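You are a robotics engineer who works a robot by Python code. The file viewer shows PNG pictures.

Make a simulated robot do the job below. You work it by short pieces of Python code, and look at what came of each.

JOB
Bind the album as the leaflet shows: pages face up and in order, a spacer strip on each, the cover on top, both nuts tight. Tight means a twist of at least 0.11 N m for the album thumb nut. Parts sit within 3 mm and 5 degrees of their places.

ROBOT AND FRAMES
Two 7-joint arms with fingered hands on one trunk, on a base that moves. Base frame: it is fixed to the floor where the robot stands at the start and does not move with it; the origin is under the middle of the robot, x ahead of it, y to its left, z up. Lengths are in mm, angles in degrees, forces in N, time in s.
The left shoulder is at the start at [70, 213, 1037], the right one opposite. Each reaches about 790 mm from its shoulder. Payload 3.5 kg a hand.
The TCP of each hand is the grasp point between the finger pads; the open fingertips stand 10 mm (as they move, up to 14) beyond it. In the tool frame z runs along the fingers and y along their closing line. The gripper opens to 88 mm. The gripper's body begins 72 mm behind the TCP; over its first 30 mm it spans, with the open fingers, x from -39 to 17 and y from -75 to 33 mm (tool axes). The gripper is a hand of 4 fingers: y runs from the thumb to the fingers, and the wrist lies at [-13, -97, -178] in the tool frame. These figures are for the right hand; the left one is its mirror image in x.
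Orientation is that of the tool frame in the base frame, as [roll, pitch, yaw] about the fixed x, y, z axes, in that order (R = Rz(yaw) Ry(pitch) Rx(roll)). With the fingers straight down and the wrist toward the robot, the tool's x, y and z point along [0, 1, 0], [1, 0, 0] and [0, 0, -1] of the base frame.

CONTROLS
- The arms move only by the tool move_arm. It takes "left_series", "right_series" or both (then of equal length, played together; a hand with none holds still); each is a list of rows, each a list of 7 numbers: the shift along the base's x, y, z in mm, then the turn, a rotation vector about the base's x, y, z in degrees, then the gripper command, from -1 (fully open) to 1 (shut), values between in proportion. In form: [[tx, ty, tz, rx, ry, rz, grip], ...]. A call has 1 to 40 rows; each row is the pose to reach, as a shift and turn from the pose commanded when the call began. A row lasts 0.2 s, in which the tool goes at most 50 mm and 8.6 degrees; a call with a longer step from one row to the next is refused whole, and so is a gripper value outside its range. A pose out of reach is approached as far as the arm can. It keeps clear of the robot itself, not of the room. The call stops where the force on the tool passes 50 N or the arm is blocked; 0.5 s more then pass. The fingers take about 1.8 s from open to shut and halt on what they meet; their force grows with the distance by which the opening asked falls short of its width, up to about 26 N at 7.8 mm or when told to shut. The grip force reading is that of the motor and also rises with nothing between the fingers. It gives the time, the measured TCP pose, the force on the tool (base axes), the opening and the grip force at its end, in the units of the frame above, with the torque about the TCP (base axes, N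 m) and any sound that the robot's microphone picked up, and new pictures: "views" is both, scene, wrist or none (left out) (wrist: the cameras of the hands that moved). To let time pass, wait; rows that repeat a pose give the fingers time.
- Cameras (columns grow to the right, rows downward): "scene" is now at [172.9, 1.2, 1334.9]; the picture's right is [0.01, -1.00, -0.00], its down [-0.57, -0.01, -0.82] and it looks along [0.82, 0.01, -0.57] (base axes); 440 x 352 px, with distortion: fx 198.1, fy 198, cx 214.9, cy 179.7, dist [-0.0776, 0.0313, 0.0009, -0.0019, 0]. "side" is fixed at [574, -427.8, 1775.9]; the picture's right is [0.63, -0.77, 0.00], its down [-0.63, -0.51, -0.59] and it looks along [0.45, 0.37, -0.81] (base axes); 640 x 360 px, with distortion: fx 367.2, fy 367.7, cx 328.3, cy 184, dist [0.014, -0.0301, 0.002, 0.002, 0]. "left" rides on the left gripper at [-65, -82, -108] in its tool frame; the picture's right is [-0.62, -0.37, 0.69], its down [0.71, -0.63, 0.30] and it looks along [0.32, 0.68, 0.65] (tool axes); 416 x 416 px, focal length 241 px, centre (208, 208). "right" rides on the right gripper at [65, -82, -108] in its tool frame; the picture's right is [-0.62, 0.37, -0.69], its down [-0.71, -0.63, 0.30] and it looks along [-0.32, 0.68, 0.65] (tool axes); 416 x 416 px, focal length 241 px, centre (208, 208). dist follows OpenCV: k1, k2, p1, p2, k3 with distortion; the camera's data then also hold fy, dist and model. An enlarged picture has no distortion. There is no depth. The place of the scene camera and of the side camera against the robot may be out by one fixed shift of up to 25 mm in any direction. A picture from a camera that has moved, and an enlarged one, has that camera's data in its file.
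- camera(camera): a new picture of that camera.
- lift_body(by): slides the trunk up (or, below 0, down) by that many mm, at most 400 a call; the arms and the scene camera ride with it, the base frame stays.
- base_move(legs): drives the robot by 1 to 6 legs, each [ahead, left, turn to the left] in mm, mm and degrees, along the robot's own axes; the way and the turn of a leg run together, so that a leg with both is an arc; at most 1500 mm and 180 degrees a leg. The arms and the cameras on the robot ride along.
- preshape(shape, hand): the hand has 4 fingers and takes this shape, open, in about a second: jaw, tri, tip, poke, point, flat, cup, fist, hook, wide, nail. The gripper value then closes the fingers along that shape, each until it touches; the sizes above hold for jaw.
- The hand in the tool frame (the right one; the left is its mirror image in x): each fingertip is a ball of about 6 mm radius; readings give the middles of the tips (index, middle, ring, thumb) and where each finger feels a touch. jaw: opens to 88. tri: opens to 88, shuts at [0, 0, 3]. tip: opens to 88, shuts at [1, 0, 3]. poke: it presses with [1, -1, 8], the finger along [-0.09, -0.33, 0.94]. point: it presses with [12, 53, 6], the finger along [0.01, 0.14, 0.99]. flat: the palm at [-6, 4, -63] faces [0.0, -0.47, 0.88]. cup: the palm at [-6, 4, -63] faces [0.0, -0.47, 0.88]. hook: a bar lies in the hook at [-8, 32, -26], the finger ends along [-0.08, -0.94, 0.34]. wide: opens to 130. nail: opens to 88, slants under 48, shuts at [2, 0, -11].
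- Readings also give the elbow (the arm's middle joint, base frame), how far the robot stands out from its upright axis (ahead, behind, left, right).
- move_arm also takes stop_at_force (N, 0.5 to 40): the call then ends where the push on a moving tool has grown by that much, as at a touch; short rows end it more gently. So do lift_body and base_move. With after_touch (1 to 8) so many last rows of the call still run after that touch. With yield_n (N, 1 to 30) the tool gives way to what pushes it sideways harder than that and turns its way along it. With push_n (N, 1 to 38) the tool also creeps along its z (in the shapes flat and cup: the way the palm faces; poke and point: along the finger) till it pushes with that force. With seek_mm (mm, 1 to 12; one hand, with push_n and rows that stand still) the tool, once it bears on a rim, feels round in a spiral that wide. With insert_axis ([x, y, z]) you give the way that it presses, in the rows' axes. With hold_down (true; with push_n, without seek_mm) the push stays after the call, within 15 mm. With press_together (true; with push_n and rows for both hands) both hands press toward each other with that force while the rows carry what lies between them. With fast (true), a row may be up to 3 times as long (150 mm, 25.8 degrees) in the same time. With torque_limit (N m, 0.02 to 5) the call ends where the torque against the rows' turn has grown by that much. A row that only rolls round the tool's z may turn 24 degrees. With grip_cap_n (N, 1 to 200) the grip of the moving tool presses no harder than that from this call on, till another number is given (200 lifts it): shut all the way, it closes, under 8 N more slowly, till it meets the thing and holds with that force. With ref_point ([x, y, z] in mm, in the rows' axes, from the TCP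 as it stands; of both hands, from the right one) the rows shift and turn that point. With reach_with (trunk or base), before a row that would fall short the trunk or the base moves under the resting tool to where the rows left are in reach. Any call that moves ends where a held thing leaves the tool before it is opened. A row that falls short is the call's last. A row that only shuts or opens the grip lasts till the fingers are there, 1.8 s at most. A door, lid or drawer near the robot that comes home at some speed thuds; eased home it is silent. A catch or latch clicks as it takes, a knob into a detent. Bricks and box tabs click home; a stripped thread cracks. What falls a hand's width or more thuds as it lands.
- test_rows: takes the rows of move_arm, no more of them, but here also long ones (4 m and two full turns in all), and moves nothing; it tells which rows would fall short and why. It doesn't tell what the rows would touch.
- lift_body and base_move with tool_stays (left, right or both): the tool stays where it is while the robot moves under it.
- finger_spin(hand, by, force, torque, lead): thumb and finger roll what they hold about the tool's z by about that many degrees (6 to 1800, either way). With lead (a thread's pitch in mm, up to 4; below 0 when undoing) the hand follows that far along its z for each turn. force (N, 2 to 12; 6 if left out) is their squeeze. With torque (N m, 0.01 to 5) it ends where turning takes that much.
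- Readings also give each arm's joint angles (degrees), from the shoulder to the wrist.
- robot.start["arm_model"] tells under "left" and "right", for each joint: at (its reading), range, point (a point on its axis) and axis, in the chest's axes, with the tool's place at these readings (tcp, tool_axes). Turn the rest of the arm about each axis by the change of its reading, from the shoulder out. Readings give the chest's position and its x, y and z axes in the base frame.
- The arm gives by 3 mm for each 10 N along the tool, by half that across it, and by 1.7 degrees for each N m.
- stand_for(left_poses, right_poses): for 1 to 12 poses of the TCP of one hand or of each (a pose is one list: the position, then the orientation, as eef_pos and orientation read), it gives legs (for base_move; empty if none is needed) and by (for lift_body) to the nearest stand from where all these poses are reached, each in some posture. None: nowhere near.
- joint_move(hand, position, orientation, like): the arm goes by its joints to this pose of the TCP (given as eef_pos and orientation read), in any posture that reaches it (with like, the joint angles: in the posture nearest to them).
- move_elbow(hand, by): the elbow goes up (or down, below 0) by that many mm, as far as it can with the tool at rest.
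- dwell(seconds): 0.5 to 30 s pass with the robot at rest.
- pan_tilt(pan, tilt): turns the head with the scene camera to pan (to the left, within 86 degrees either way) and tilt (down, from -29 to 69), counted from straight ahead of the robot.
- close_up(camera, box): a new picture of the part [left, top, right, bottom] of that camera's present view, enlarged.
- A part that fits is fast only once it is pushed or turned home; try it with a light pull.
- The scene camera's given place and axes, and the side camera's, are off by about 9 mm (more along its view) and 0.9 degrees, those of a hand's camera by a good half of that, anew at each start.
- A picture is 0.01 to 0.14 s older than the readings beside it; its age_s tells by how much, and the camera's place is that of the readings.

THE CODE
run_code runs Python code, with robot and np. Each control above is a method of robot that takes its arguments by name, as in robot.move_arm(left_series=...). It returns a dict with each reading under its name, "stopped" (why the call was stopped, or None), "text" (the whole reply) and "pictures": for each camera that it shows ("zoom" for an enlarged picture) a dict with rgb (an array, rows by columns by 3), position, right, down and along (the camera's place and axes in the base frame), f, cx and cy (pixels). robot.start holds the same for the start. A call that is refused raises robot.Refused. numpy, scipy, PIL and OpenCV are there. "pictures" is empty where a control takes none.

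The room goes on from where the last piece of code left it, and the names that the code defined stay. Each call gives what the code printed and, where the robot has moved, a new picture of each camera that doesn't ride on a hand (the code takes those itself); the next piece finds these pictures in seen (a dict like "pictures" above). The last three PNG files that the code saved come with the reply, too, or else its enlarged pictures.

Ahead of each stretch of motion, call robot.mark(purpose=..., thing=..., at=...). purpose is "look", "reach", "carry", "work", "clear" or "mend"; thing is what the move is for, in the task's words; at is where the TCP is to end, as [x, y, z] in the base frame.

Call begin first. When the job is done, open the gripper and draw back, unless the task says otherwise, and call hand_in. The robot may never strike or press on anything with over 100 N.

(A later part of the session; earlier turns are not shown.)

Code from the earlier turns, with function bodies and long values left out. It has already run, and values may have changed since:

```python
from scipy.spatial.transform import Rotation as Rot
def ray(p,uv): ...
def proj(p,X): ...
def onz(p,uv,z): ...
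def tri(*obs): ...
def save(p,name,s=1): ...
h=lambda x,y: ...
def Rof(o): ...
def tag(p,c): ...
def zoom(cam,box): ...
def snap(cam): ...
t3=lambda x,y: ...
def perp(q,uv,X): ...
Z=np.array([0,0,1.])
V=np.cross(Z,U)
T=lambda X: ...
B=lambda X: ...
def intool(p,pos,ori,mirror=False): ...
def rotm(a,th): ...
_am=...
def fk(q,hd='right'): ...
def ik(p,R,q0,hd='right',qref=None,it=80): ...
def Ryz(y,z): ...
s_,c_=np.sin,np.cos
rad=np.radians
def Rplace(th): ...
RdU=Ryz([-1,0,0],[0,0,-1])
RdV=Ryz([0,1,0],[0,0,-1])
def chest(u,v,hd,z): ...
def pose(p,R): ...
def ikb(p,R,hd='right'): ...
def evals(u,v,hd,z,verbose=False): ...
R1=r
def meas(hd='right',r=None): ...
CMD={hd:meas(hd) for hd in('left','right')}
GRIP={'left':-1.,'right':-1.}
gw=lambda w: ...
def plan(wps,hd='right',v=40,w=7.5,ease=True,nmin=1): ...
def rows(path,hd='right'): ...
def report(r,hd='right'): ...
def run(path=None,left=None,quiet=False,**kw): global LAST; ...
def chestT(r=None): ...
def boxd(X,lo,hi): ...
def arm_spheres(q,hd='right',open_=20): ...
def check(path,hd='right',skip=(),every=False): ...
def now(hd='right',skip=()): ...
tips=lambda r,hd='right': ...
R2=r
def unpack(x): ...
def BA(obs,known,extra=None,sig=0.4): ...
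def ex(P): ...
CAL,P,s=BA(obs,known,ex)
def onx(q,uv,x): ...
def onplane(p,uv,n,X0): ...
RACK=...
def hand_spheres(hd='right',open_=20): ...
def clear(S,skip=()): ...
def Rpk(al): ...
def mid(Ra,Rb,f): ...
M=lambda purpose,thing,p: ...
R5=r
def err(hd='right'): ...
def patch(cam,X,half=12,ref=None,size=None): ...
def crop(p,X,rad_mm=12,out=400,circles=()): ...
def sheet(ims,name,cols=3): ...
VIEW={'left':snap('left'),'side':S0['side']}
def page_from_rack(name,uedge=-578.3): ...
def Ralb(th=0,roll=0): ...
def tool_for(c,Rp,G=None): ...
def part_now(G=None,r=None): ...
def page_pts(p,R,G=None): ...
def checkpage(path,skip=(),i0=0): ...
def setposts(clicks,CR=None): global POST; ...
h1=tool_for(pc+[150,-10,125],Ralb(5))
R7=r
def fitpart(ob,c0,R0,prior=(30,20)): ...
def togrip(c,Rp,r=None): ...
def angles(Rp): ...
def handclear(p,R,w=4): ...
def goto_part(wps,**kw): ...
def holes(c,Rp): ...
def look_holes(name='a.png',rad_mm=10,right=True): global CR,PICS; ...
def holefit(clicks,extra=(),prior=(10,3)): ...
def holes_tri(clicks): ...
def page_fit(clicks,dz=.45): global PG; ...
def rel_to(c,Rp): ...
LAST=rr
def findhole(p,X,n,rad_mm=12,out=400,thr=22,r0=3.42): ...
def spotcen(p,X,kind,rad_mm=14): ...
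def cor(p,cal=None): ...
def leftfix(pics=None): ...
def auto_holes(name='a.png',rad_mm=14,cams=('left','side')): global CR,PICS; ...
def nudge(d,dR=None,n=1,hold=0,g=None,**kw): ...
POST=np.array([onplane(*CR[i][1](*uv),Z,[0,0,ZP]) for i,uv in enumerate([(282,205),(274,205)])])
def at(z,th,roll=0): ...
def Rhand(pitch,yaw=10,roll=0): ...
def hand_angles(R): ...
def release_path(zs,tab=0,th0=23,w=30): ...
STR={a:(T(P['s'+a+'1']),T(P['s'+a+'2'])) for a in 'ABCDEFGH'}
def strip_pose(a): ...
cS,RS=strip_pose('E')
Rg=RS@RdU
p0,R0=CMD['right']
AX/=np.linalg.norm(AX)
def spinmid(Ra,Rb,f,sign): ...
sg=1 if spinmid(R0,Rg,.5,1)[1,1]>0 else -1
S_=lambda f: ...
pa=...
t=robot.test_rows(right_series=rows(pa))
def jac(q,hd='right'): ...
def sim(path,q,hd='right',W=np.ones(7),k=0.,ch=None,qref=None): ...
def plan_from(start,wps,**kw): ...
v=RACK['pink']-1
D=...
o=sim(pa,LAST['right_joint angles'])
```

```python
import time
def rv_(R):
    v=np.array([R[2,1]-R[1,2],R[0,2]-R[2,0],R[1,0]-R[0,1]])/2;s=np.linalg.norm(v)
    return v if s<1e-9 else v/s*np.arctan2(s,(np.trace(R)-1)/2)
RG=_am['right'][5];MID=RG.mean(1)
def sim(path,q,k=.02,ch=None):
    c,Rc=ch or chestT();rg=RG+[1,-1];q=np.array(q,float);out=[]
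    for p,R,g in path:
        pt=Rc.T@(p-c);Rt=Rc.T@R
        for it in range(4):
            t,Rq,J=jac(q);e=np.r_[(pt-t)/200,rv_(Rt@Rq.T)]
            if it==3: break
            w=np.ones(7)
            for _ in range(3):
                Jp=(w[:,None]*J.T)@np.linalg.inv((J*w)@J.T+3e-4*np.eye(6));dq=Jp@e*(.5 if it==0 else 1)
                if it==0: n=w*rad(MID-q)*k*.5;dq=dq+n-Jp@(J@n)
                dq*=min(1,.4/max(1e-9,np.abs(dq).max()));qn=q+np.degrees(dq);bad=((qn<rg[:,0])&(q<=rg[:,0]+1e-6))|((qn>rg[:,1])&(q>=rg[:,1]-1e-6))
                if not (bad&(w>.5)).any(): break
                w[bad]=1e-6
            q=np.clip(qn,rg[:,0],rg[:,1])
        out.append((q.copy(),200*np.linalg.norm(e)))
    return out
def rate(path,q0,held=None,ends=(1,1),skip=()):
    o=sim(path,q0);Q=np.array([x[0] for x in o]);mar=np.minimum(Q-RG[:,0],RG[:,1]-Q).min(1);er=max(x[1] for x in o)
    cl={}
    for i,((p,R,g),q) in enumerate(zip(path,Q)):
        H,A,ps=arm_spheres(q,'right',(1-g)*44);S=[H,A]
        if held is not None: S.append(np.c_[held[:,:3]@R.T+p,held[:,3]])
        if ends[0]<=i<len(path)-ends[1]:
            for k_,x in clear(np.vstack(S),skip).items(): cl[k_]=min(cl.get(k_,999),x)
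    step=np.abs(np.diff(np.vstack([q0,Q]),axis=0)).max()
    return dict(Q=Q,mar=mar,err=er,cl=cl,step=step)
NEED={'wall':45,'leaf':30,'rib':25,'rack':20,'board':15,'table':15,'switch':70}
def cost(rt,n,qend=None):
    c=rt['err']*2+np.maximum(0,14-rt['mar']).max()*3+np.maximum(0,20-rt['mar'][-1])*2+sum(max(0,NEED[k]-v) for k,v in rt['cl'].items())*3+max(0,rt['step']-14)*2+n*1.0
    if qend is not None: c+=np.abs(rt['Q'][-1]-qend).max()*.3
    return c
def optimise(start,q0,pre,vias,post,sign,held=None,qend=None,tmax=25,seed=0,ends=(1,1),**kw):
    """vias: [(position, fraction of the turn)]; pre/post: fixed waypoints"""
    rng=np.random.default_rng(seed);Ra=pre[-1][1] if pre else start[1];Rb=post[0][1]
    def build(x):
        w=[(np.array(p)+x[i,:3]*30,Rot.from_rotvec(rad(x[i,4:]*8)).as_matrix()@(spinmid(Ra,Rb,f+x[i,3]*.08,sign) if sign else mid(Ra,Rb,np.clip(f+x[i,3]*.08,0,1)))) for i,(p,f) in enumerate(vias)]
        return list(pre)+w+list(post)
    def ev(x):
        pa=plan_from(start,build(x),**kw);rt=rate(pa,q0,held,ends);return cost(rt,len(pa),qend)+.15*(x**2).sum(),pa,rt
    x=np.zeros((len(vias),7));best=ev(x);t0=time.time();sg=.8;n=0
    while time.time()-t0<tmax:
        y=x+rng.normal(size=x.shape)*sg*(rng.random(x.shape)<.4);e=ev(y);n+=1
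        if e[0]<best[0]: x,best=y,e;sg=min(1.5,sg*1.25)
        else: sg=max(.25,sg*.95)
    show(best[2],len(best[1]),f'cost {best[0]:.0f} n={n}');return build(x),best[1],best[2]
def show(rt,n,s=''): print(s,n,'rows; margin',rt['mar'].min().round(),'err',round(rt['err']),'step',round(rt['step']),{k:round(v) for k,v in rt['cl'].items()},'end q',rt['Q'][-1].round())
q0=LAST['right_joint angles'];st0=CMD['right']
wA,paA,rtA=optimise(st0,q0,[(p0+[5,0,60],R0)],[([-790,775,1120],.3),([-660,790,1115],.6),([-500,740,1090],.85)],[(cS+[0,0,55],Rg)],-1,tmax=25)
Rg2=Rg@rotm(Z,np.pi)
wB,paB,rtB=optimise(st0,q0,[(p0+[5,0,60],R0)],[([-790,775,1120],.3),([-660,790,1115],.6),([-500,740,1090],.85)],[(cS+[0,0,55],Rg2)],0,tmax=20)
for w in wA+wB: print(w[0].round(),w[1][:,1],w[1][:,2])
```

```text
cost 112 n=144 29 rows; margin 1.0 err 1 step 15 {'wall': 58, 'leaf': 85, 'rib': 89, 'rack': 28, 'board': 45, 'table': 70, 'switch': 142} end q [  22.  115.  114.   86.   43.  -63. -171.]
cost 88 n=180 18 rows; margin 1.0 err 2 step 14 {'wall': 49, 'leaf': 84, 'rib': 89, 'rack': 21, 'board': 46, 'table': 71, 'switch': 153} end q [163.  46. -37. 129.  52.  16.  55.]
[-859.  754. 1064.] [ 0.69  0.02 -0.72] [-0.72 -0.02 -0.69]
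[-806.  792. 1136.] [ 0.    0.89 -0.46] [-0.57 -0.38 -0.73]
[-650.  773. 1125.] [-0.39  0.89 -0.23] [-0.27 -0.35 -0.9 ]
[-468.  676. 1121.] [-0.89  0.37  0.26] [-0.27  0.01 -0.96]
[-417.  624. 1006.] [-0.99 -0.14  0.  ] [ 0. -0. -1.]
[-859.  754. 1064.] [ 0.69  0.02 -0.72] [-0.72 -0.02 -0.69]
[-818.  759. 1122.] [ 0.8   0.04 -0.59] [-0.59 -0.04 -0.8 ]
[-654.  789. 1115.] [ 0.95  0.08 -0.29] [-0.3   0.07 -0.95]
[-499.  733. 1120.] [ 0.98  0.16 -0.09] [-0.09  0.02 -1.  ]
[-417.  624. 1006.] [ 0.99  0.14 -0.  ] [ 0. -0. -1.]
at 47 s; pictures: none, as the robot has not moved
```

```python
def swivel(p,R,n=40,seed=1):
    c,Rc=chestT();rng=np.random.default_rng(seed);out=[]
    for i in range(n):
        q0=RG[:,0]+rng.random(7)*(RG[:,1]-RG[:,0]);q,e,m=ik(Rc.T@(p-c),Rc.T@R,q0,qref=q0,it=40)
        if e<1 and m>2: out.append((q,m,fk(q)[2][3]@Rc.T+c))
    out.sort(key=lambda o:o[2][1]);last=None
    for q,m,el in out:
        if last is None or np.linalg.norm(el-last)>35: print('   ',q.round(),round(m),el.round());last=el
for nm,p,R in[('E -U',cS+[0,0,10],Rg),('E +U',cS+[0,0,10],Rg2),('A +V',np.array([-448,531,960]),RdV),('H +V',np.array([-429,795,970]),RdV),('place',np.array([-1024,774,1015]),Ralb()@RdU),('pick purple',np.array([-560,748,995]),Rpk(12))]:
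    print(nm);swivel(p,R)
```

```text
E -U
    [ 75. 102.  84.  72.  81. -45. 164.] 3 [-385.  455. 1275.]
    [  -0.  115.  112.   86.    0.  -62. -148.] 24 [-418.  488. 1367.]
    [ -20.  117.  112.   84.  -34.  -60. -127.] 30 [-437.  520. 1367.]
    [ -40.  117.  115.   78.  -61.  -54. -111.] 23 [-452.  548. 1347.]
E +U
    [ -24.   21. -131.  127.    6.  110. -106.] 5 [-510.  329. 1019.]
    [ 138.  139.   33.  126.  -42.  112. -120.] 3 [-425.  334. 1097.]
    [ -21.   19. -128.  127.   14.  111. -104.] 4 [-526.  335. 1009.]
    [  3. 108. 141. 124.  79.  29.  51.] 5 [-414.  497. 1344.]
    [143.  42. -34. 126.  38.  20.  61.] 18 [-537.  578. 1421.]
    [  51.   -2. -105.  123.  -82.   29.   93.] 2 [-750.  578. 1091.]
    [ 78.  -3. -81. 126. -51.  22.  86.] 18 [-777.  623. 1202.]
    [106.   8. -58. 127. -17.  18.  77.] 17 [-727.  640. 1333.]
A +V
    [ -61.   14.  -99.  134.   71.   16. -103.] 5 [-471.  180. 1131.]
    [ 57. 143.  59. 136.  -4.  11. -94.] 4 [-405.  267. 1379.]
    [ 46. 138.  59. 136. -15.  12. -92.] 8 [-404.  308. 1401.]
    [ 30. 132.  60. 135. -31.  12. -90.] 9 [-408.  368. 1416.]
    [ 16. 127.  63. 135. -43.  13. -89.] 9 [-414.  415. 1416.]
    [  4. 124.  67. 135. -52.  14. -88.] 9 [-421.  449. 1410.]
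    [-11. 121.  73. 135. -63.  15. -87.] 9 [-431.  487. 1397.]
    [-31. 119.  83. 134. -75.  16. -85.] 9 [-444.  526. 1372.]
H +V
    [116. 108.  60.  92.  48.  13. -86.] 36 [-382.  435. 1227.]
    [ 83. 104.  80.  93.  37.   8. -78.] 43 [-382.  444. 1269.]
    [  -9.   52. -128.   85.   78.   39. -110.] 6 [-440.  455. 1103.]
    [ 31. 106. 115.  95.  22.   4. -66.] 32 [-395.  466. 1323.]
    [ -8. 115. 132.  95.   1.   1. -52.] 15 [-431.  507. 1372.]
    [  33.   14. -110.   95.   -9.   94.  122.] 21 [-645.  545. 1041.]
    [131.  44. -52.  93. -37.   8. -25.] 39 [-534.  596. 1386.]
    [118.  37. -59.  91. -50.  15. -15.] 34 [-575.  624. 1360.]
    [103.  30. -69.  88. -65.  25.  -4.] 19 [-613.  646. 1314.]
place
    [  54.  -21. -140.   64.   66.   98.  170.] 2 [-848.  536. 1120.]
    [114. -14. -23.  68. -54.  -7. -21.] 9 [-840.  578. 1360.]
    [117.   0.   5.  74. -27. -19. -42.] 23 [-784.  606. 1379.]
    [107.  21.  48.  75.  19. -21. -77.] 44 [-708.  643. 1335.]
    [  76.   23.  116.   63.   68.    6. -117.] 16 [-702.  646. 1213.]
    [101.  24.  62.  74.  32. -18. -86.] 47 [-697.  649. 1311.]
    [  81.   25.  106.   66.   62.   -0. -111.] 22 [-696.  649. 1231.]
    [ 99.  25.  67.  73.  35. -16. -89.] 48 [-694.  650. 1302.]
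pick purple
    [141. 126.  36.  81.  34. -45. -59.] 21 [-405.  388. 1130.]
    [131. 120.  29.  83.   9. -48. -45.] 27 [-391.  394. 1163.]
    [ -24.   46. -135.   74.   65.  -35.  -78.] 12 [-436.  403. 1087.]
    [126. 115.  24.  84.  -6. -48. -36.] 32 [-386.  404. 1180.]
    [159. 135.  47.  73.  68. -33. -80.] 11 [-441.  406. 1082.]
    [122. 109.  17.  82. -25. -47. -25.] 38 [-385.  423. 1199.]
    [124. 100.  -2.  78. -50. -41. -10.] 34 [-391.  458. 1216.]
    [  2.  86. 106.  73. -69. -33.   2.] 15 [-405.  492. 1222.]
at 47 s; pictures: none, as the robot has not moved
```

```python
RA=Ralb();PLc=np.r_[POST.mean(0)[:2],0]
Rstrip=RA@RdU;Rth=Rhand(9,8,4);Rrel=Rhand(44,8,0)
def cyc_paths(page,strip,flip=False):
    v=RACK[page];Rp_=Rpk(10);cS,RS=strip_pose(strip);Rg=RS@RdU
    if strip=='F': Rg=Ryz([-.9,0,.43],[-.43,0,-.9])
    st_=(PLc+[0,0,1030],Rstrip);h1_=(np.array([-728,742,1148.]),Rhand(0,8,2))
    L1=[(PLc+[20,0,1080],Rstrip),([-900,770,1125],mid(Rstrip,Rp_,.1)),([-700,(750+v)/2+30,1135],mid(Rstrip,Rp_,.45)),([-555,v+15,1115],mid(Rstrip,Rp_,.85)),([-535,v,1012],Rp_),([-588,v,1008],Rp_)]
    L2=[([-562,v,1030],Rp_),([-565,v+5,1150],Rp_),([-620,(v+742)/2+15,1165],mid(Rp_,h1_[1],.55)),h1_,([-882,752,1055],Rth),([-887,754,1007],Rhand(21,8,4)),([-863,754,1004],Rrel)]
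    if flip: Rg=Rg@rotm(Z,np.pi)
    S=(lambda f:mid(Rrel,Rg,f)) if flip else (lambda f:spinmid(Rrel,Rg,f,-1))
    L3=[([-858,754,1065],S(.02)),([-790,770,1115],S(.2)),([-660,780,1115],S(.5)),([-520,(cS[1]+780)/2,1090],S(.82)),(cS+[0,0,50],Rg),(cS+[0,0,5],Rg)]
    S=(lambda f:spinmid(Rg,Rstrip,f,-1)) if flip else (lambda f:mid(Rg,Rstrip,f))
    L4=[(cS+[0,0,50],Rg),([-520,(cS[1]+780)/2,1090],S(.2)),([-660,780,1110],S(.5)),([-850,775,1100],S(.85)),(PLc+[0,0,1030],Rstrip)]
    out=[];s=st_
    for L in(L1,L2,L3,L4):
        pa=plan_from(s,L,v=48,w=8.3,ease=False);out.append(pa);s=pa[-1][:2]
    return out
CY={k:cyc_paths(*k) for k in[('blue','E'),('green','H'),('teal','A'),('yellow','C')]}
def cyc_eval(u,v,hd,verbose=False):
    ch=chest(u,v,hd,1268);c,Rc=ch;res=[]
    q0,e,m=ik(Rc.T@(PLc+[0,0,1030]-c),Rc.T@Rstrip,[112,15,35,75,5,-20,-68],qref=np.array([112,15,35,75,5,-20,-68]))
    for k,Ls in CY.items():
        q=q0;row=[]
        for pa in Ls:
            o=sim(pa,q,ch=ch);Q=np.array([x[0] for x in o]);q=Q[-1];row.append(round(np.minimum(Q-RG[:,0],RG[:,1]-Q).min()-max(x[1] for x in o)))
            if verbose: print(k,row[-1],q.round(),(fk(q)[2][3]@Rc.T+c).round())
        res.append(row)
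    return res
t0=time.time();out=[]
for u,v,hd in[(-828,203,25.7)]+[(u,v,hd) for u in(-860,-800,-750) for v in(190,240) for hd in(-10,5,20,40)]:
    r_=cyc_eval(u,v,hd);print(u,v,hd,r_)
print(time.time()-t0)
```

```text
-828 203 25.7 [[-9, 0, -36, -11], [0, 9, -40, -9], [0, 4, -45, -45], [-62, 1, -44, -24]]
-860 190 -10 [[-45, 2, 4, -97], [-44, 1, -201, -143], [-45, 1, -112, -91], [-45, 2, 4, -96]]
-860 190 5 [[14, 18, 32, 10], [14, 18, -138, -92], [14, 27, -74, -3], [14, 26, 32, 10]]
-860 190 20 [[-57, 1, -24, 0], [12, 2, -88, -88], [-9, 12, -30, -30], [-5, 4, -10, -170]]
-860 190 40 [[-127, -130, -24, -23], [-75, -75, -105, -40], [-100, -104, -88, -53], [-121, -125, 1, -10]]
-860 240 -10 [[-27, 15, 16, -51], [-27, 15, -132, -82], [-27, 16, -88, -51], [-27, 15, 17, -50]]
-860 240 5 [[3, 7, 19, 14], [19, 23, -82, -50], [15, 26, -80, -29], [10, 13, 19, 15]]
-860 240 20 [[1, 1, -35, 1], [-4, 10, -26, 2], [1, 6, -94, -55], [-46, 1, -41, -23]]
-860 240 40 [[-48, -68, -90, -90], [-2, 1, -44, -2], [-23, -21, -78, -78], [-45, -60, -97, -97]]
-800 190 -10 [[-101, -48, -49, -143], [-101, -45, -179, -229], [-101, -43, -93, -145], [-101, -49, -52, -153]]
-800 190 5 [[-5, 15, 23, -16], [-5, 22, -119, -68], [-5, 22, -65, -23], [-5, 19, 23, -16]]
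-800 190 20 [[-4, 1, -18, 1], [12, 25, -82, -47], [9, 12, -96, -64], [1, 3, 0, 2]]
-800 190 40 [[-101, -105, 1, 1], [-1, 1, -22, 0], [-73, -79, -107, -73], [-95, -100, 3, 1]]
-800 240 -10 [[-103, 3, 5, -120], [-103, 4, -113, -118], [-103, 3, -61, -119], [-103, 3, 5, -122]]
-800 240 5 [[5, 7, 17, 5], [9, 29, -81, -16], [8, 3, -102, -111], [9, 12, 19, 5]]
-800 240 20 [[-15, 0, -1, -14], [11, 20, -3, 13], [1, 4, -52, -51], [-1, 1, 1, -106]]
-800 240 40 [[-80, -99, -97, -97], [-2, 2, -42, -179], [-38, -2, -108, -179], [-75, -87, -108, -108]]
-750 190 -10 [[-164, -79, -79, -199], [-164, -68, -166, -235], [-164, -89, -98, -238], [-164, -82, -85, -181]]
-750 190 5 [[-73, 5, 8, -86], [-73, 11, -106, -82], [-73, 11, -39, -84], [-73, 5, 9, -84]]
-750 190 20 [[1, 1, -155, 1], [19, 32, -52, 1], [14, 16, -105, -104], [1, 3, -10, 8]]
-750 190 40 [[-70, -129, -123, -229], [-32, 5, -3, 12], [-2, 1, -54, -53], [-57, -29, -90, -89]]
-750 240 -10 [[-147, -56, -46, -170], [-147, -79, -104, -169], [-147, -72, -50, -165], [-147, -60, -50, -159]]
-750 240 5 [[-29, -3, 16, -37], [-29, 18, -41, -42], [-29, 17, -109, -107], [-29, 4, 19, -43]]
-750 240 20 [[1, -11, 1, 0], [18, 25, 1, 8], [1, 3, -42, -42], [1, 1, 6, 5]]
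-750 240 40 [[-97, -124, -118, -222], [-22, 2, 1, 2], [-55, 0, -79, -78], [-80, -124, -118, -222]]
36.04380226135254
at 47 s; pictures: none, as the robot has not moved
```

```python
def cyc_paths(page,strip):
    v=RACK[page];Rp_=Rpk(10);cS,RS=strip_pose(strip);Rg=RS@RdU
    if strip=='F': Rg=Ryz([-.9,0,.43],[-.43,0,-.9])
    st_=(PLc+[0,0,1030],Rstrip);h1_=(np.array([-728,742,1148.]),Rhand(0,8,2))
    L1=[(PLc+[20,0,1080],Rstrip),([-900,770,1125],mid(Rstrip,Rp_,.1)),([-700,(750+v)/2+30,1135],mid(Rstrip,Rp_,.45)),([-555,v+15,1115],mid(Rstrip,Rp_,.85)),([-535,v,1012],Rp_),([-588,v,1008],Rp_)]
    L2=[([-562,v,1030],Rp_),([-565,v+5,1150],Rp_),([-620,(v+742)/2+15,1165],mid(Rp_,h1_[1],.55)),h1_,([-882,752,1055],Rth),([-887,754,1007],Rhand(21,8,4)),([-863,754,1004],Rrel)]
    if strip in 'AGH':
        Rm=rotm([0,1,0],rad(35))@RdV
        L3=[([-858,754,1065],Rrel),([-790,770,1115],mid(Rrel,Rm,.3)),([-660,780,1115],mid(Rrel,Rm,.8)),([-520,(cS[1]+780)/2,1090],Rm),(cS+[0,0,50],Rg),(cS+[0,0,5],Rg)]
    else:
        S=(lambda f:spinmid(Rrel,Rg,f,-1))
        L3=[([-858,754,1065],S(.02)),([-790,770,1115],S(.2)),([-660,780,1115],S(.5)),([-520,(cS[1]+780)/2,1090],S(.82)),(cS+[0,0,50],Rg),(cS+[0,0,5],Rg)]
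    S=(lambda f:mid(Rg,Rstrip,f))
    L4=[(cS+[0,0,50],Rg),([-520,(cS[1]+780)/2,1090],S(.6)),([-660,780,1110],S(.9)),([-850,775,1100],S(1)),(PLc+[0,0,1030],Rstrip)]
    out=[];s=st_
    for L in(L1,L2,L3,L4):
        pa=plan_from(s,L,v=48,w=8.3,ease=False);out.append(pa);s=pa[-1][:2]
    return out
CY={k:cyc_paths(*k) for k in[('blue','E'),('green','H'),('teal','A'),('cover','F')]}
print(Ryz([0,1,0],[0,0,-1])[:,2]@rotm([0,1,0],rad(35)).T)
for u,v,hd in[(u,v,hd) for u in(-870,-840,-810) for v in(190,225) for hd in(4,11)]:
    r_=cyc_eval(u,v,hd);print(u,v,hd,r_)
cyc_eval(-850,205,7,True)
```

```text
[-0.57  0.   -0.82]
-870 190 4 [[14, 20, 32, 9], [14, 17, -177, -112], [14, 25, -1, -2], [10, 13, -44, -43]]
-870 190 11 [[2, 7, 22, 20], [26, 11, -167, -106], [16, 26, -74, -354], [-13, 4, -53, -22]]
-870 225 4 [[9, 12, 25, 13], [18, 20, -134, -74], [18, 30, -20, -20], [2, 6, -19, -1]]
-870 225 11 [[-2, 4, 8, 9], [27, 15, -126, -56], [13, 22, -86, -496], [-33, 2, -12, -27]]
-840 190 4 [[8, 20, 27, 4], [8, 22, -154, -86], [8, 28, -3, 0], [8, 12, -35, -3]]
-840 190 11 [[2, 5, 21, 16], [21, 18, -141, -76], [14, 26, -95, -376], [1, 4, -4, -22]]
-840 225 4 [[9, 12, 24, 8], [13, 25, -111, -61], [13, 32, -18, -18], [3, 6, 11, 6]]
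-840 225 11 [[0, 4, 5, 6], [24, 23, -98, -45], [19, 24, -91, -357], [0, 1, 2, 7]]
-810 190 4 [[-10, 4, 7, -34], [-10, 22, -133, -71], [-10, 21, 1, -18], [-10, 4, 4, -34]]
-810 190 11 [[2, 5, 20, 11], [15, 24, -117, -57], [6, -8, -10, -10], [1, 3, 16, 11]]
-810 225 4 [[7, 12, 23, 3], [7, 28, -91, -36], [7, 26, -46, -14], [3, 6, 21, 2]]
-810 225 11 [[1, 3, 4, 5], [19, 28, -78, -23], [19, 27, -100, -386], [1, 1, -1, 3]]
('blue', 'E') 7 [141. 140.  38. 108.  52. -35. -67.] [-431.  206. 1088.]
('blue', 'E') 10 [112.  11.  47.  79.  45. -30.  79.] [-644.  580. 1359.]
('blue', 'E') 24 [ 125.   54.  -21.   75.  -28.  -64. -123.] [-423.  477. 1343.]
('blue', 'E') 13 [106. -10.  31.  51.  -7. -38. -57.] [-749.  570. 1325.]
('green', 'H') 18 [ 57.  67.  79.  68. -35. -42. -10.] [-403.  445. 1187.]
('green', 'H') 20 [103.  16.  65.  75.  64. -21.  67.] [-628.  589. 1321.]
('green', 'H') -137 [  95.   34.   -7.   27.  -24. -102. -171.] [-509.  560. 1260.]
('green', 'H') -75 [101.  -6.  53.  49.  22. -36. -82.] [-737.  578. 1307.]
('teal', 'A') 17 [ 85.  75.  31.  87. -55. -31. -10.] [-380.  422. 1236.]
('teal', 'A') 31 [108.  14.  54.  78.  53. -27.  74.] [-636.  584. 1344.]
('teal', 'A') -14 [  87.   -3.  -78.   94.  -83.  -35. -171.] [-668.  593. 1250.]
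('teal', 'A') -14 [107. -15.  15.  47. -27. -36. -39.] [-765.  564. 1323.]
('cover', 'F') 1 [139. 146.  44. 111.  60. -36. -71.] [-450.  183. 1079.]
('cover', 'F') 4 [112.  11.  47.  79.  45. -30.  79.] [-644.  580. 1359.]
('cover', 'F') -7 [  66.   66.   61.   25.   -2. -108. -134.] [-406.  456. 1198.]
('cover', 'F') 4 [107. -16.  14.  47. -28. -35. -38.] [-766.  564. 1322.]
at 47 s; pictures: none, as the robot has not moved
```

```python
def strip_pose(a):
    h1_,h2_=STR[a];c=(h1_+h2_)/2;ey=h2_-h1_;ey/=np.linalg.norm(ey)
    ex=np.cross(ey,Z);ex/=np.linalg.norm(ex);return c,np.stack([ex,ey,np.cross(ex,ey)],1)
CY={k:cyc_paths(*k) for k in[('blue','E'),('green','H'),('teal','A'),('yellow','F')]}
for u,v,hd in[(-828,203,25.7)]+[(u,v,hd) for u in(-870,-840) for v in(195,225) for hd in(2,6,10)]:
    r_=cyc_eval(u,v,hd);print(u,v,hd,r_)
cyc_eval(-850,210,6,True)
```

```text
-828 203 25.7 [[-9, 0, -36, -11], [0, 9, -1, 5], [0, 4, -48, -277], [-62, 1, -12, -276]]
-870 195 2 [[11, 24, 29, 7], [12, 19, 14, 9], [11, 26, 1, 4], [11, 29, -51, -28]]
-870 195 6 [[9, 14, 31, 13], [18, 17, 12, 17], [18, 25, 1, 4], [17, 21, -41, -28]]
-870 195 10 [[-10, 7, 23, 19], [25, 13, 7, 26], [14, 24, 1, 5], [6, 12, -20, -39]]
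-870 225 2 [[12, 16, 29, 10], [15, 21, 17, 14], [15, 29, 1, 4], [15, 23, -21, -7]]
-870 225 6 [[1, 8, 22, 16], [21, 19, 14, 22], [8, 7, 4, 8], [9, 14, -14, 0]]
-870 225 10 [[0, 4, 11, 12], [27, 16, 11, 27], [17, 23, -13, 5], [-11, 7, -13, -24]]
-840 195 2 [[5, 22, 24, -6], [5, 23, 19, -4], [5, 25, -1, -4], [5, 24, -21, -4]]
-840 195 6 [[12, 14, 29, 8], [13, 21, 17, 10], [13, 31, 0, 4], [13, 22, -9, 6]]
-840 195 10 [[3, 6, 21, 15], [20, 20, 15, 19], [10, 21, 1, 4], [9, 12, -9, 1]]
-840 225 2 [[10, 16, 28, 5], [10, 26, 21, 8], [10, 29, -4, 4], [10, 22, 10, 3]]
-840 225 6 [[5, 8, 20, 11], [16, 25, 20, 15], [-12, 19, 1, 3], [11, 14, 12, 9]]
-840 225 10 [[1, 4, 9, 10], [22, 24, 19, 24], [22, 27, 0, 3], [2, 6, 1, 13]]
('blue', 'E') 8 [140. 139.  37. 109.  51. -36. -66.] [-428.  205. 1091.]
('blue', 'E') 11 [112.  10.  47.  80.  45. -30.  79.] [-643.  581. 1360.]
('blue', 'E') 25 [ 125.   53.  -21.   76.  -28.  -63. -123.] [-422.  478. 1345.]
('blue', 'E') 11 [106. -12.  31.  51.  -7. -38. -57.] [-749.  571. 1325.]
('green', 'H') 16 [ 58.  66.  78.  69. -34. -42. -10.] [-401.  446. 1187.]
('green', 'H') 21 [103.  15.  64.  75.  63. -22.  68.] [-627.  590. 1323.]
('green', 'H') 17 [117.  66.  33.  83.  25.   1. -63.] [-399.  458. 1308.]
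('green', 'H') 15 [102.  -8.  50.  50.  18. -37. -78.] [-736.  578. 1311.]
('teal', 'A') 16 [ 84.  74.  33.  88. -53. -32. -11.] [-377.  419. 1235.]
('teal', 'A') 31 [108.  12.  54.  78.  53. -27.  75.] [-635.  585. 1345.]
('teal', 'A') 1 [132. 139.  60. 132.  71.  24. -94.] [-418.  179. 1121.]
('teal', 'A') 4 [ 97.  -7.  65.  44.  36. -33. -94.] [-737.  580. 1294.]
('yellow', 'F') 15 [143. 132.  29. 106.  41. -36. -62.] [-408.  231. 1104.]
('yellow', 'F') 17 [112.  10.  47.  80.  45. -30.  79.] [-643.  581. 1359.]
('yellow', 'F') -2 [  62.   59.   65.   13.   -4. -114. -132.] [-421.  471. 1178.]
('yellow', 'F') -1 [106. -20.   4.  43. -39. -32. -27.] [-775.  562. 1316.]
at 47 s; pictures: none, as the robot has not moved
```

```python
def armclear_at(q,ch):
    c,Rc=ch;ps=fk(q)[2]@Rc.T+c
    A=np.array([np.r_[ps[3]*(1-a)+a*ps[5],62-20*a] for a in np.linspace(0,1,12)]+[np.r_[ps[1]*(1-a)+a*ps[3],62] for a in np.linspace(0,1,6)])
    return round(clear(A)['leaf']),ps[3].round()
for u,v,hd in[(-828,203,25.7),(-850,210,6),(-855,235,4),(-880,235,2),(-880,255,0),(-855,255,2),(-830,255,3)]:
    ch=chest(u,v,hd,1270);c,Rc=ch;print(u,v,hd)
    for z in(1020,985,955):
        q0=np.array([106,-5,31,55,-7,-38,-57.]);q,e,m=ik(Rc.T@(PLc+[0,0,z]-c),Rc.T@Rstrip,q0,qref=q0);print('   ',z,q.round(),round(e),armclear_at(q,ch))
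    print('   ',cyc_eval(u,v,hd))
```

```text
-828 203 25.7
    1020 [115.  11.  24.  76.  -6. -23. -58.] 0 (63, array([-744.,  623., 1373.]))
    985 [111.  11.  23.  74.  -7. -20. -59.] 0 (45, array([-750.,  629., 1349.]))
    955 [106.  10.  23.  71.  -8. -19. -60.] 0 (30, array([-755.,  633., 1326.]))
    [[-9, 0, -36, -11], [0, 9, -1, 5], [0, 4, -48, -277], [-62, 1, -12, -276]]
-850 210 6
    1020 [105. -12.  31.  50.  -6. -37. -58.] 0 (21, array([-749.,  573., 1319.]))
    985 [ 99. -13.  30.  47.  -7. -36. -59.] 0 (-4, array([-754.,  574., 1293.]))
    955 [ 94. -14.  29.  42.  -7. -35. -61.] 0 (-28, array([-758.,  574., 1267.]))
    [[8, 11, 25, 11], [16, 21, 17, 15], [16, 31, 1, 4], [15, 17, -2, -1]]
-855 235 4
    1020 [108. -12.  32.  59.  -6. -32. -58.] 0 (37, array([-745.,  589., 1337.]))
    985 [103. -13.  31.  56.  -7. -30. -59.] 0 (13, array([-749.,  592., 1312.]))
    955 [ 98. -14.  30.  52.  -7. -30. -61.] 0 (-8, array([-753.,  594., 1288.]))
    [[7, 10, 22, 12], [17, 24, 20, 16], [16, 32, 1, 4], [13, 16, 7, 8]]
-880 235 2
    1020 [109. -11.  32.  61.  -7. -32. -59.] 0 (37, array([-752.,  586., 1342.]))
    985 [104. -12.  31.  58.  -8. -31. -61.] 0 (14, array([-757.,  590., 1316.]))
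    955 [ 99. -13.  29.  55.  -8. -30. -62.] 0 (-5, array([-761.,  591., 1293.]))
    [[9, 14, 27, 12], [18, 21, 16, 18], [18, 29, 1, 4], [15, 20, -20, -10]]
-880 255 0
    1020 [111. -13.  33.  65.  -7. -29. -59.] 0 (45, array([-749.,  596., 1351.]))
    985 [106. -14.  32.  63.  -7. -28. -60.] 0 (23, array([-753.,  601., 1326.]))
    955 [101. -15.  30.  59.  -8. -27. -62.] 0 (5, array([-757.,  603., 1302.]))
    [[10, 14, 25, 11], [17, 23, 19, 17], [17, 31, 1, 4], [15, 20, -11, 1]]
-855 255 2
    1020 [110. -14.  34.  63.  -6. -29. -57.] 0 (44, array([-741.,  600., 1346.]))
    985 [105. -15.  32.  60.  -6. -28. -59.] 0 (22, array([-746.,  604., 1321.]))
    955 [101. -16.  30.  57.  -6. -27. -60.] 0 (3, array([-750.,  606., 1298.]))
    [[7, 9, 20, 10], [15, 27, 22, 15], [15, 33, 1, 4], [13, 16, 11, 8]]
-830 255 3
    1020 [109. -17.  34.  58.  -4. -31. -56.] 0 (40, array([-735.,  599., 1337.]))
    985 [103. -18.  32.  56.  -5. -29. -57.] 0 (17, array([-739.,  602., 1312.]))
    955 [ 99. -19.  31.  52.  -5. -28. -59.] 0 (-4, array([-743.,  603., 1287.]))
    [[5, 8, 17, 8], [13, 30, 26, 11], [0, 26, -15, -9], [12, 14, 18, 7]]
at 47 s; pictures: none, as the robot has not moved
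```

```python
x,y,h0=LAST['robot x, y, heading'];tgt=B([-865,253,0]);hdg=np.degrees(np.arctan2(V[1],V[0]))+2
th=rad(hdg-h0);d=tgt[:2]-[x,y];a=th*-.5-rad(h0);leg=np.array([[c_(a),-s_(a)],[s_(a),c_(a)]])@d*(th/2)/s_(th/2);print(leg,np.degrees(th))
q=np.array(LAST['right_joint angles']);ql=np.array(LAST['left_joint angles'])
for f in np.linspace(0.1,1,10):
    ch=chest(-828.5-36.5*f,203.4+49.6*f,25.7-23.7*f,1269);q=sim([CMD['right']+(0,)],q,ch=ch)[0][0]
    ql,e,m=ik(ch[1].T@(CMD['left'][0]-ch[0]),ch[1].T@CMD['left'][1],ql,'left',qref=ql,it=20)
print(q.round(),armclear_at(q,ch),ql.round(),e,(fk(ql,'left')[2][3]@ch[1].T+ch[0]).round())
M('reach','spacer strips (a stand that suits them)',CMD['right'][0])
r=robot.base_move(legs=[[float(leg[0]),float(leg[1]),float(np.degrees(th))]],tool_stays='both');LAST=r
report(r);report(r,'left');x,y,h0=r['robot x, y, heading'];print(T([x,y,0]),h0+49.8);now();now('left');print(r['stands out'])
```

```text
[57.3  23.78] -23.70496877637597
[ 98.  17.  77.  84.  71. -12.  68.] (57, array([-606.,  618., 1302.])) [169.  29.  16.  96.  45. -50. -39.] 2.1362118866401595e-13 [-1219.   383.  1522.]
t=50.7 stop=None p=[-863.72  753.73 1005.4 ] dp=[ 0.22 -0.08  0.91] dR=[-0.19 -0.21 -0.25] F=[-0.81  1.21  0.4 ] w=30.7 gf=0.1 q=[ 97.  17.  79.  85.  74. -11.  69.] elb=[-601.  618. 1301.] chestz=1267.4
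t=50.7 stop=None p=[-1181.68   697.05  1287.9 ] dp=[-2.68  0.69  0.37] dR=[-0.02 -0.23 -0.16] F=[ 0.77  0.14 -0.3 ] w=87.5 gf=0.0 q=[171.  30.  17.  96.  48. -49. -40.] elb=[-1221.   381.  1518.] chestz=1267.4
[-860.79  249.59    0.  ] 1.8999999999999986
  clear hand {'wall': 72, 'leaf': 84, 'rib': 73, 'rack': 35, 'board': 63, 'table': 43, 'switch': 403} arm {'wall': 126, 'leaf': 57, 'rib': 93, 'rack': 92, 'board': 197, 'table': 218, 'switch': 284}
  clear hand {'wall': 172, 'leaf': 90, 'rib': 166, 'rack': 459, 'board': 505, 'table': 323, 'switch': 788} arm {'wall': 222, 'leaf': 228, 'rib': 216, 'rack': 375, 'board': 413, 'table': 266, 'switch': 834}
[586.0, 265.0, 429.0, 337.0]
at 51 s; pictures: scene, side
```

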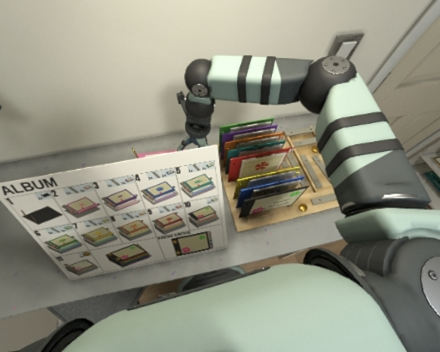

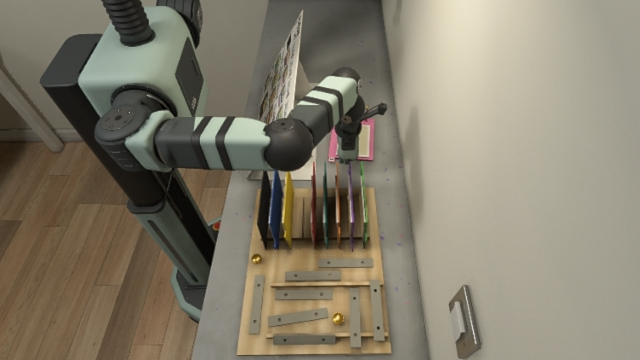

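```python
p0,R0=CMD['right'];cS,RS=strip_pose('E');Rg=RS@RdU
w_,pa,rt=optimise(CMD['right'],LAST['right_joint angles'],[(p0+[5,0,55],R0)],[([-790,765,1115],.2),([-660,770,1115],.5),([-520,700,1090],.82)],[(cS+[0,0,50],Rg)],-1,tmax=10,v=44,w=8)
for w in w_: print(w[0].round(),w[1][:,1],w[1][:,2])
print(robot.test_rows(right_series=rows(pa))['text'][:200])
```

```text
cost 63 n=55 32 rows; margin 6.0 err 0 step 15 {'wall': 71, 'leaf': 80, 'rib': 90, 'rack': 23, 'board': 35, 'table': 60, 'switch': 87} end q [ 143.   53.  -19.   86.    5.  -66. -145.]
[-859.  754. 1059.] [ 0.69  0.02 -0.72] [-0.72 -0.02 -0.69]
[-806.  749. 1138.] [ 0.12  0.82 -0.56] [-0.31 -0.5  -0.81]
[-696.  762. 1122.] [-0.42  0.88 -0.21] [ 0.13 -0.17 -0.98]
[-491.  749. 1100.] [-0.74  0.52  0.43] [-0.58 -0.17 -0.79]
[-417.  624. 1001.] [-0.99 -0.14  0.  ] [ 0. -0. -1.]
every row is in reach
right fingertips at the last pose, as now bent (base frame): [[729.0, -190.0, 999.0], [740.0, -200.0, 1000.0], [751.0, -208.0, 1003.0], [704.0, -225.0, 1000.0]]
at 51 s; pictures: scene, side
```

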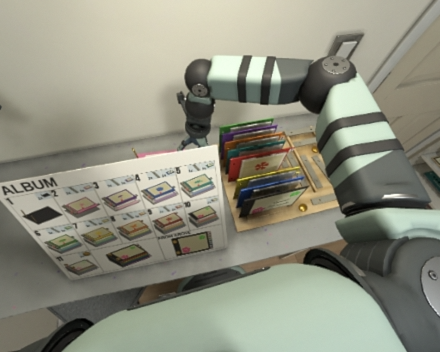

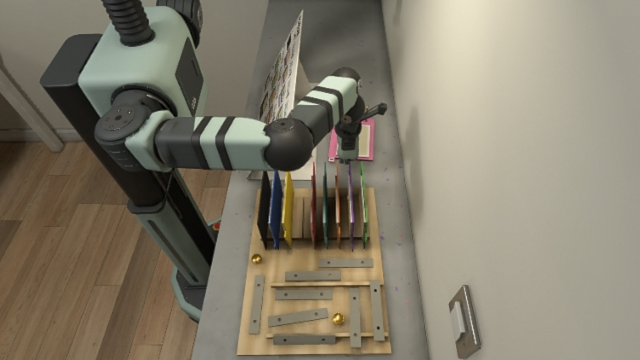

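```python
def trace(pa,held=None,ends=(1,1),step=3):
    rt=rate(pa,LAST['right_joint angles'],held,ends);show(rt,len(pa))
    if step: 
        for (p,R,g),q in list(zip(pa,rt['Q']))[::step]: print('   ',p.round(),q.round())
    print('  test:',robot.test_rows(right_series=rows(pa))['text'].split('\n')[0][:250])
S_=lambda f:spinmid(R0,Rg,f,-1)
pa=plan([(p0+[5,0,55],S_(.04)),([-795,765,1115],S_(.22)),([-660,770,1118],S_(.55)),([-520,710,1095],S_(.85)),(cS+[0,0,50],Rg)],v=44,w=8);trace(pa)
```

```text
26 rows; margin 1.0 err 0 step 13 {'wall': 69, 'leaf': 81, 'rib': 93, 'rack': 10, 'board': 39, 'table': 64, 'switch': 119} end q [ 141.   63.    2.   82.   46.  -62. -171.]
    [-863.  754. 1029.] [100.  18.  80.  86.  74. -13.  67.]
    [-832.  759. 1099.] [110.  24.  79.  91.  74. -17.  45.]
    [-781.  766. 1116.] [114.  34.  75.  94.  69. -18.  18.]
    [-731.  769. 1117.] [116.  43.  70.  94.  63. -20. -11.]
    [-678.  770. 1118.] [119.  49.  65.  91.  57. -27. -41.]
    [-624.  764. 1116.] [122.  53.  57.  86.  55. -37. -71.]
    [-567.  737. 1107.] [ 128.   58.   47.   85.   55.  -47. -102.]
    [-501.  698. 1086.] [ 136.   60.   31.   83.   57.  -57. -137.]
    [-427.  633. 1013.] [ 139.   65.   10.   81.   54.  -60. -171.]
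  test: every row is in reach
at 51 s; pictures: scene, side
```

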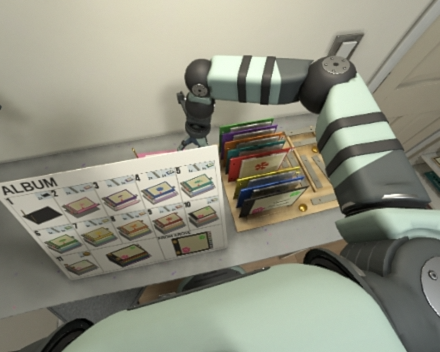

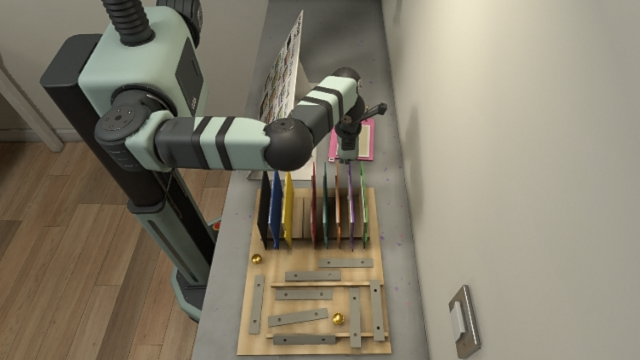

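```python
M('reach','spacer strip',cS+[0,0,5])
r=robot.move_elbow(hand='right',by=55);LAST=r;report(r);now()
pa=plan([(p0+[3,0,60],S_(.03)),([-800,765,1122],S_(.2)),([-660,770,1125],S_(.55)),([-520,710,1098],S_(.85)),(cS+[0,0,45],Rg)],v=44,w=8);trace(pa)
```

```text
t=51.8 stop=None p=[-863.19  753.42 1005.3 ] dp=[ 0.75 -0.39  0.81] dR=[-0.19 -0.41  0.05] F=[ 0.2  -0.69 -0.5 ] w=30.7 gf=0.2 q=[110.  13.  57.  89.  53. -22.  79.] elb=[-619.  613. 1359.] chestz=1270.7
  clear hand {'wall': 72, 'leaf': 84, 'rib': 74, 'rack': 35, 'board': 64, 'table': 46, 'switch': 403} arm {'wall': 126, 'leaf': 59, 'rib': 98, 'rack': 94, 'board': 199, 'table': 221, 'switch': 315}
 26 rows; margin 23.0 err 0 step 11 {'wall': 69, 'leaf': 85, 'rib': 93, 'rack': 14, 'board': 35, 'table': 60, 'switch': 120} end q [ 141.   53.  -20.   86.   -1.  -65. -142.]
    [-863.  754. 1030.] [113.  14.  58.  90.  54. -24.  77.]
    [-835.  759. 1106.] [124.  19.  56.  94.  53. -28.  57.]
    [-782.  766. 1123.] [130.  28.  49.  97.  47. -28.  29.]
    [-732.  769. 1124.] [133.  35.  42.  98.  39. -29.   1.]
    [-680.  770. 1125.] [135.  41.  35.  95.  32. -35. -28.]
    [-625.  764. 1123.] [138.  44.  27.  91.  26. -44. -55.]
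    [-567.  737. 1112.] [142.  48.  15.  90.  20. -54. -83.]
    [-500.  697. 1087.] [ 147.   49.   -1.   89.   13.  -63. -111.]
    [-427.  633. 1008.] [ 142.   52.  -18.   87.    2.  -65. -139.]
  test: every row is in reach
at 52 s; pictures: scene, side
```

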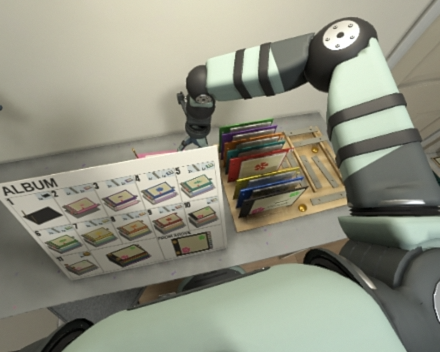

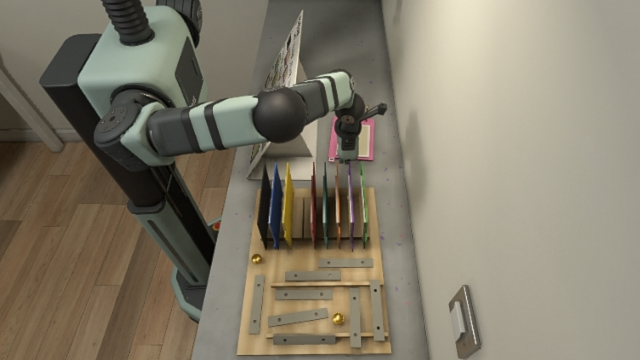

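```python
pa=plan([(p0+[0,0,70],S_(.03)),([-803,765,1126],S_(.2)),([-660,770,1125],S_(.55)),([-520,710,1098],S_(.85)),(cS+[0,0,50],Rg)],v=44,w=8);trace(pa,step=0)
r=run(pa)
def shape(sh):
    global LAST
    r=robot.preshape(shape=sh,hand='right');LAST=r;GRIP['right']=-1.;print(r['right_shape'],r['right_gripper_width'],r['right_fingertips']);return r
r=shape('nail')
r=run(plan([(cS+[0,0,25],Rg,gw(33))],v=12));print(r['right_fingertips']);R9=r
c9r=zoom('right',[100,130,320,350]);save(c9r,'a.png',2);VIEW['scene']=snap('scene');c9d=zoom('side',[245,280,352,340]);save(c9d,'b.png',2)
```

```text
26 rows; margin 23.0 err 0 step 11 {'wall': 69, 'leaf': 85, 'rib': 94, 'rack': 14, 'board': 40, 'table': 65, 'switch': 120} end q [ 142.   53.  -21.   86.   -0.  -65. -142.]
  test: every row is in reach
t=57.4 stop=None p=[-413.92  624.   1001.1 ] dp=[ 2.78  0.24 -0.36] dR=[ 0.26  0.44 -0.1 ] F=[-0.58  0.09  0.  ] w=30.7 gf=0.0 q=[ 144.   54.  -20.   86.    4.  -66. -145.] elb=[-415.  457. 1388.] chestz=1267.7
nail 75.3 [[0.4, 49.1, 2.0], [-7.8, -3.1, -38.3], [-21.3, -6.0, -42.8], [-0.1, -48.6, 1.6]]
t=59.6 stop=None p=[-414.66  625.14  976.6 ] dp=[2.04 1.39 0.14] dR=[ 0.07  0.41 -0.2 ] F=[ 0.41 -0.6  -0.9 ] w=42.2 gf=2.3 q=[ 138.   55.  -17.   85.    3.  -64. -145.] elb=[-410.  466. 1371.] chestz=1267.7
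[[0.5, 24.2, -10.5], [-7.3, -3.4, -39.1], [-20.9, -6.2, -46.9], [1.4, -30.9, -9.1]]
at 60 s; pictures: scene, side, a.png, b.png
```

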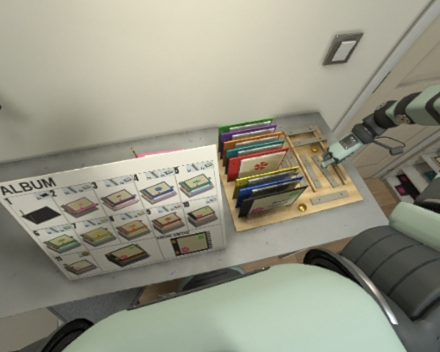

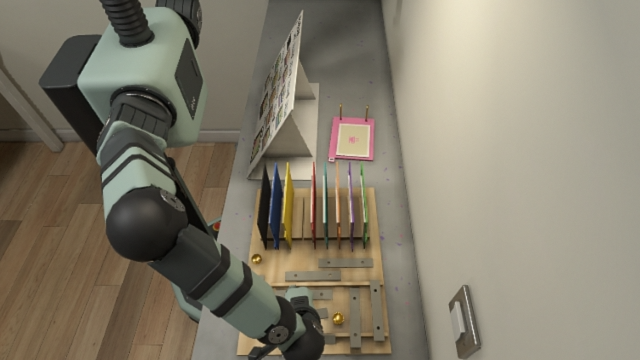

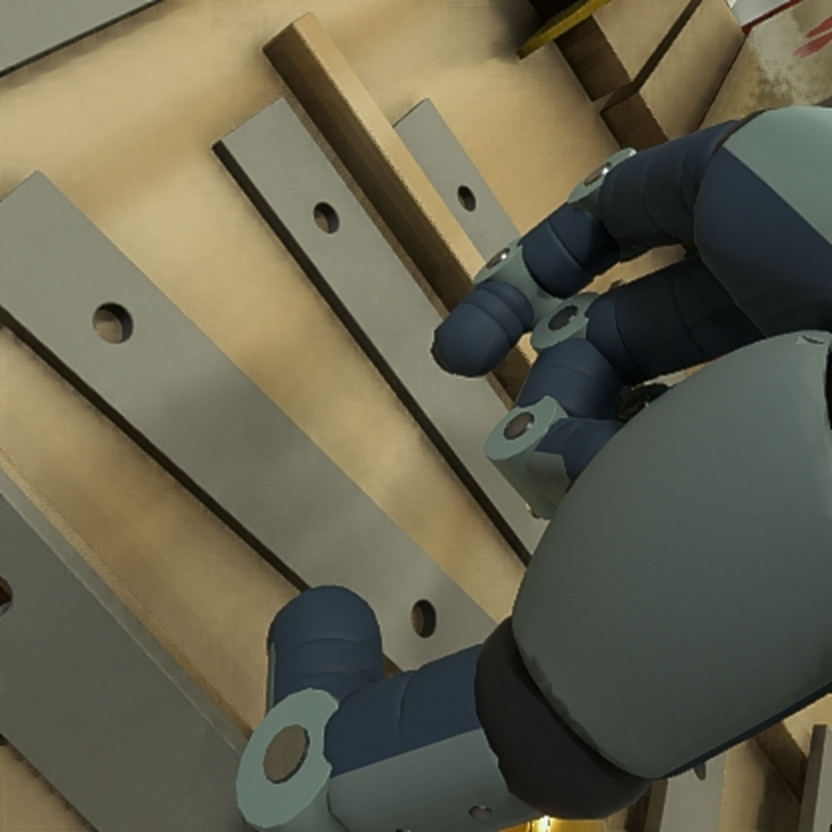

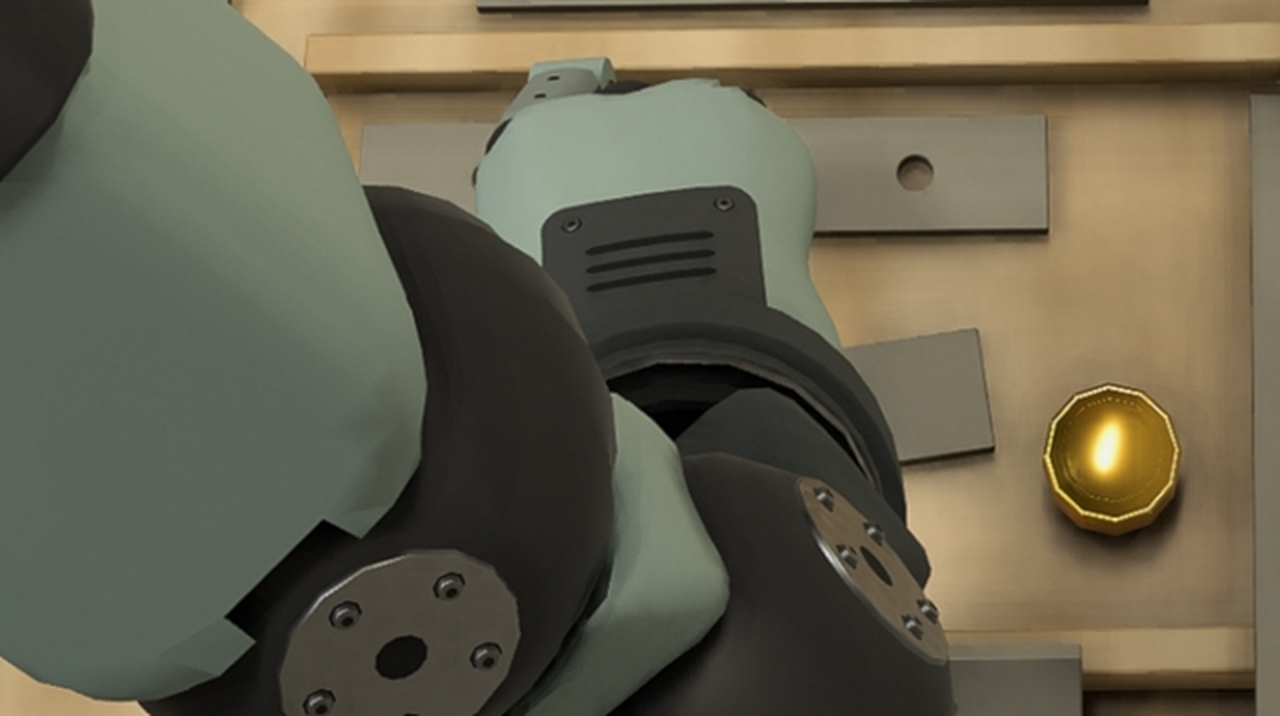

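```python
Hs=np.array([onplane(c9r,h(*uv),Z,[0,0,951.4]) for uv in[(112,322),(423,618)]]);print(Hs,np.linalg.norm(Hs[1]-Hs[0]),STR['E'])
cS=Hs.mean(0);ft=np.array(LAST['right_fingertips']);m_=(ft[0]+ft[3])/2;print(m_)
pm,Rm=meas();tg=np.r_[cS[:2],948.4+6+4]-Rm@np.array([1,-2,-10.])
r=run(plan([(CMD['right'][0]+tg-pm,Rg)],v=10,ease=False)+[(CMD['right'][0]+tg-pm,Rg,GRIP['right'])]);print(r['right_fingertips'],T(tips(r)))
c9r=zoom('right',[130,180,300,350]);save(c9r,'a.png',2)
```

```text
[[-410.72  585.4   951.4 ]
 [-421.96  664.77  951.4 ]] 80.1572467118956 (array([-411.13,  584.15,  951.47]), array([-422.27,  663.36,  951.44]))
[ 0.95 -3.35 -9.8 ]
t=60.9 stop=None p=[-419.64  624.51  951.  ] dp=[0.93 0.09 2.73] dR=[ 0.19  0.23 -0.3 ] F=[-0.61  0.52  3.5 ] w=33.3 gf=0.1 q=[ 132.   56.  -13.   84.    1.  -62. -145.] elb=[-407.  475. 1353.] chestz=1268.0
   right_touch [None, None, None, [-0.3, -38.0, -8.8]]
[[0.6, 22.9, -11.3], [-7.8, -3.8, -38.4], [-20.4, -6.5, -46.1], [0.6, -22.8, -11.9]] [[-442.21  620.81  962.38]
 [-416.77  632.64  989.41]
 [-415.76  645.46  997.15]
 [-396.92  626.94  962.82]]
at 61 s; pictures: scene, side, a.png
```

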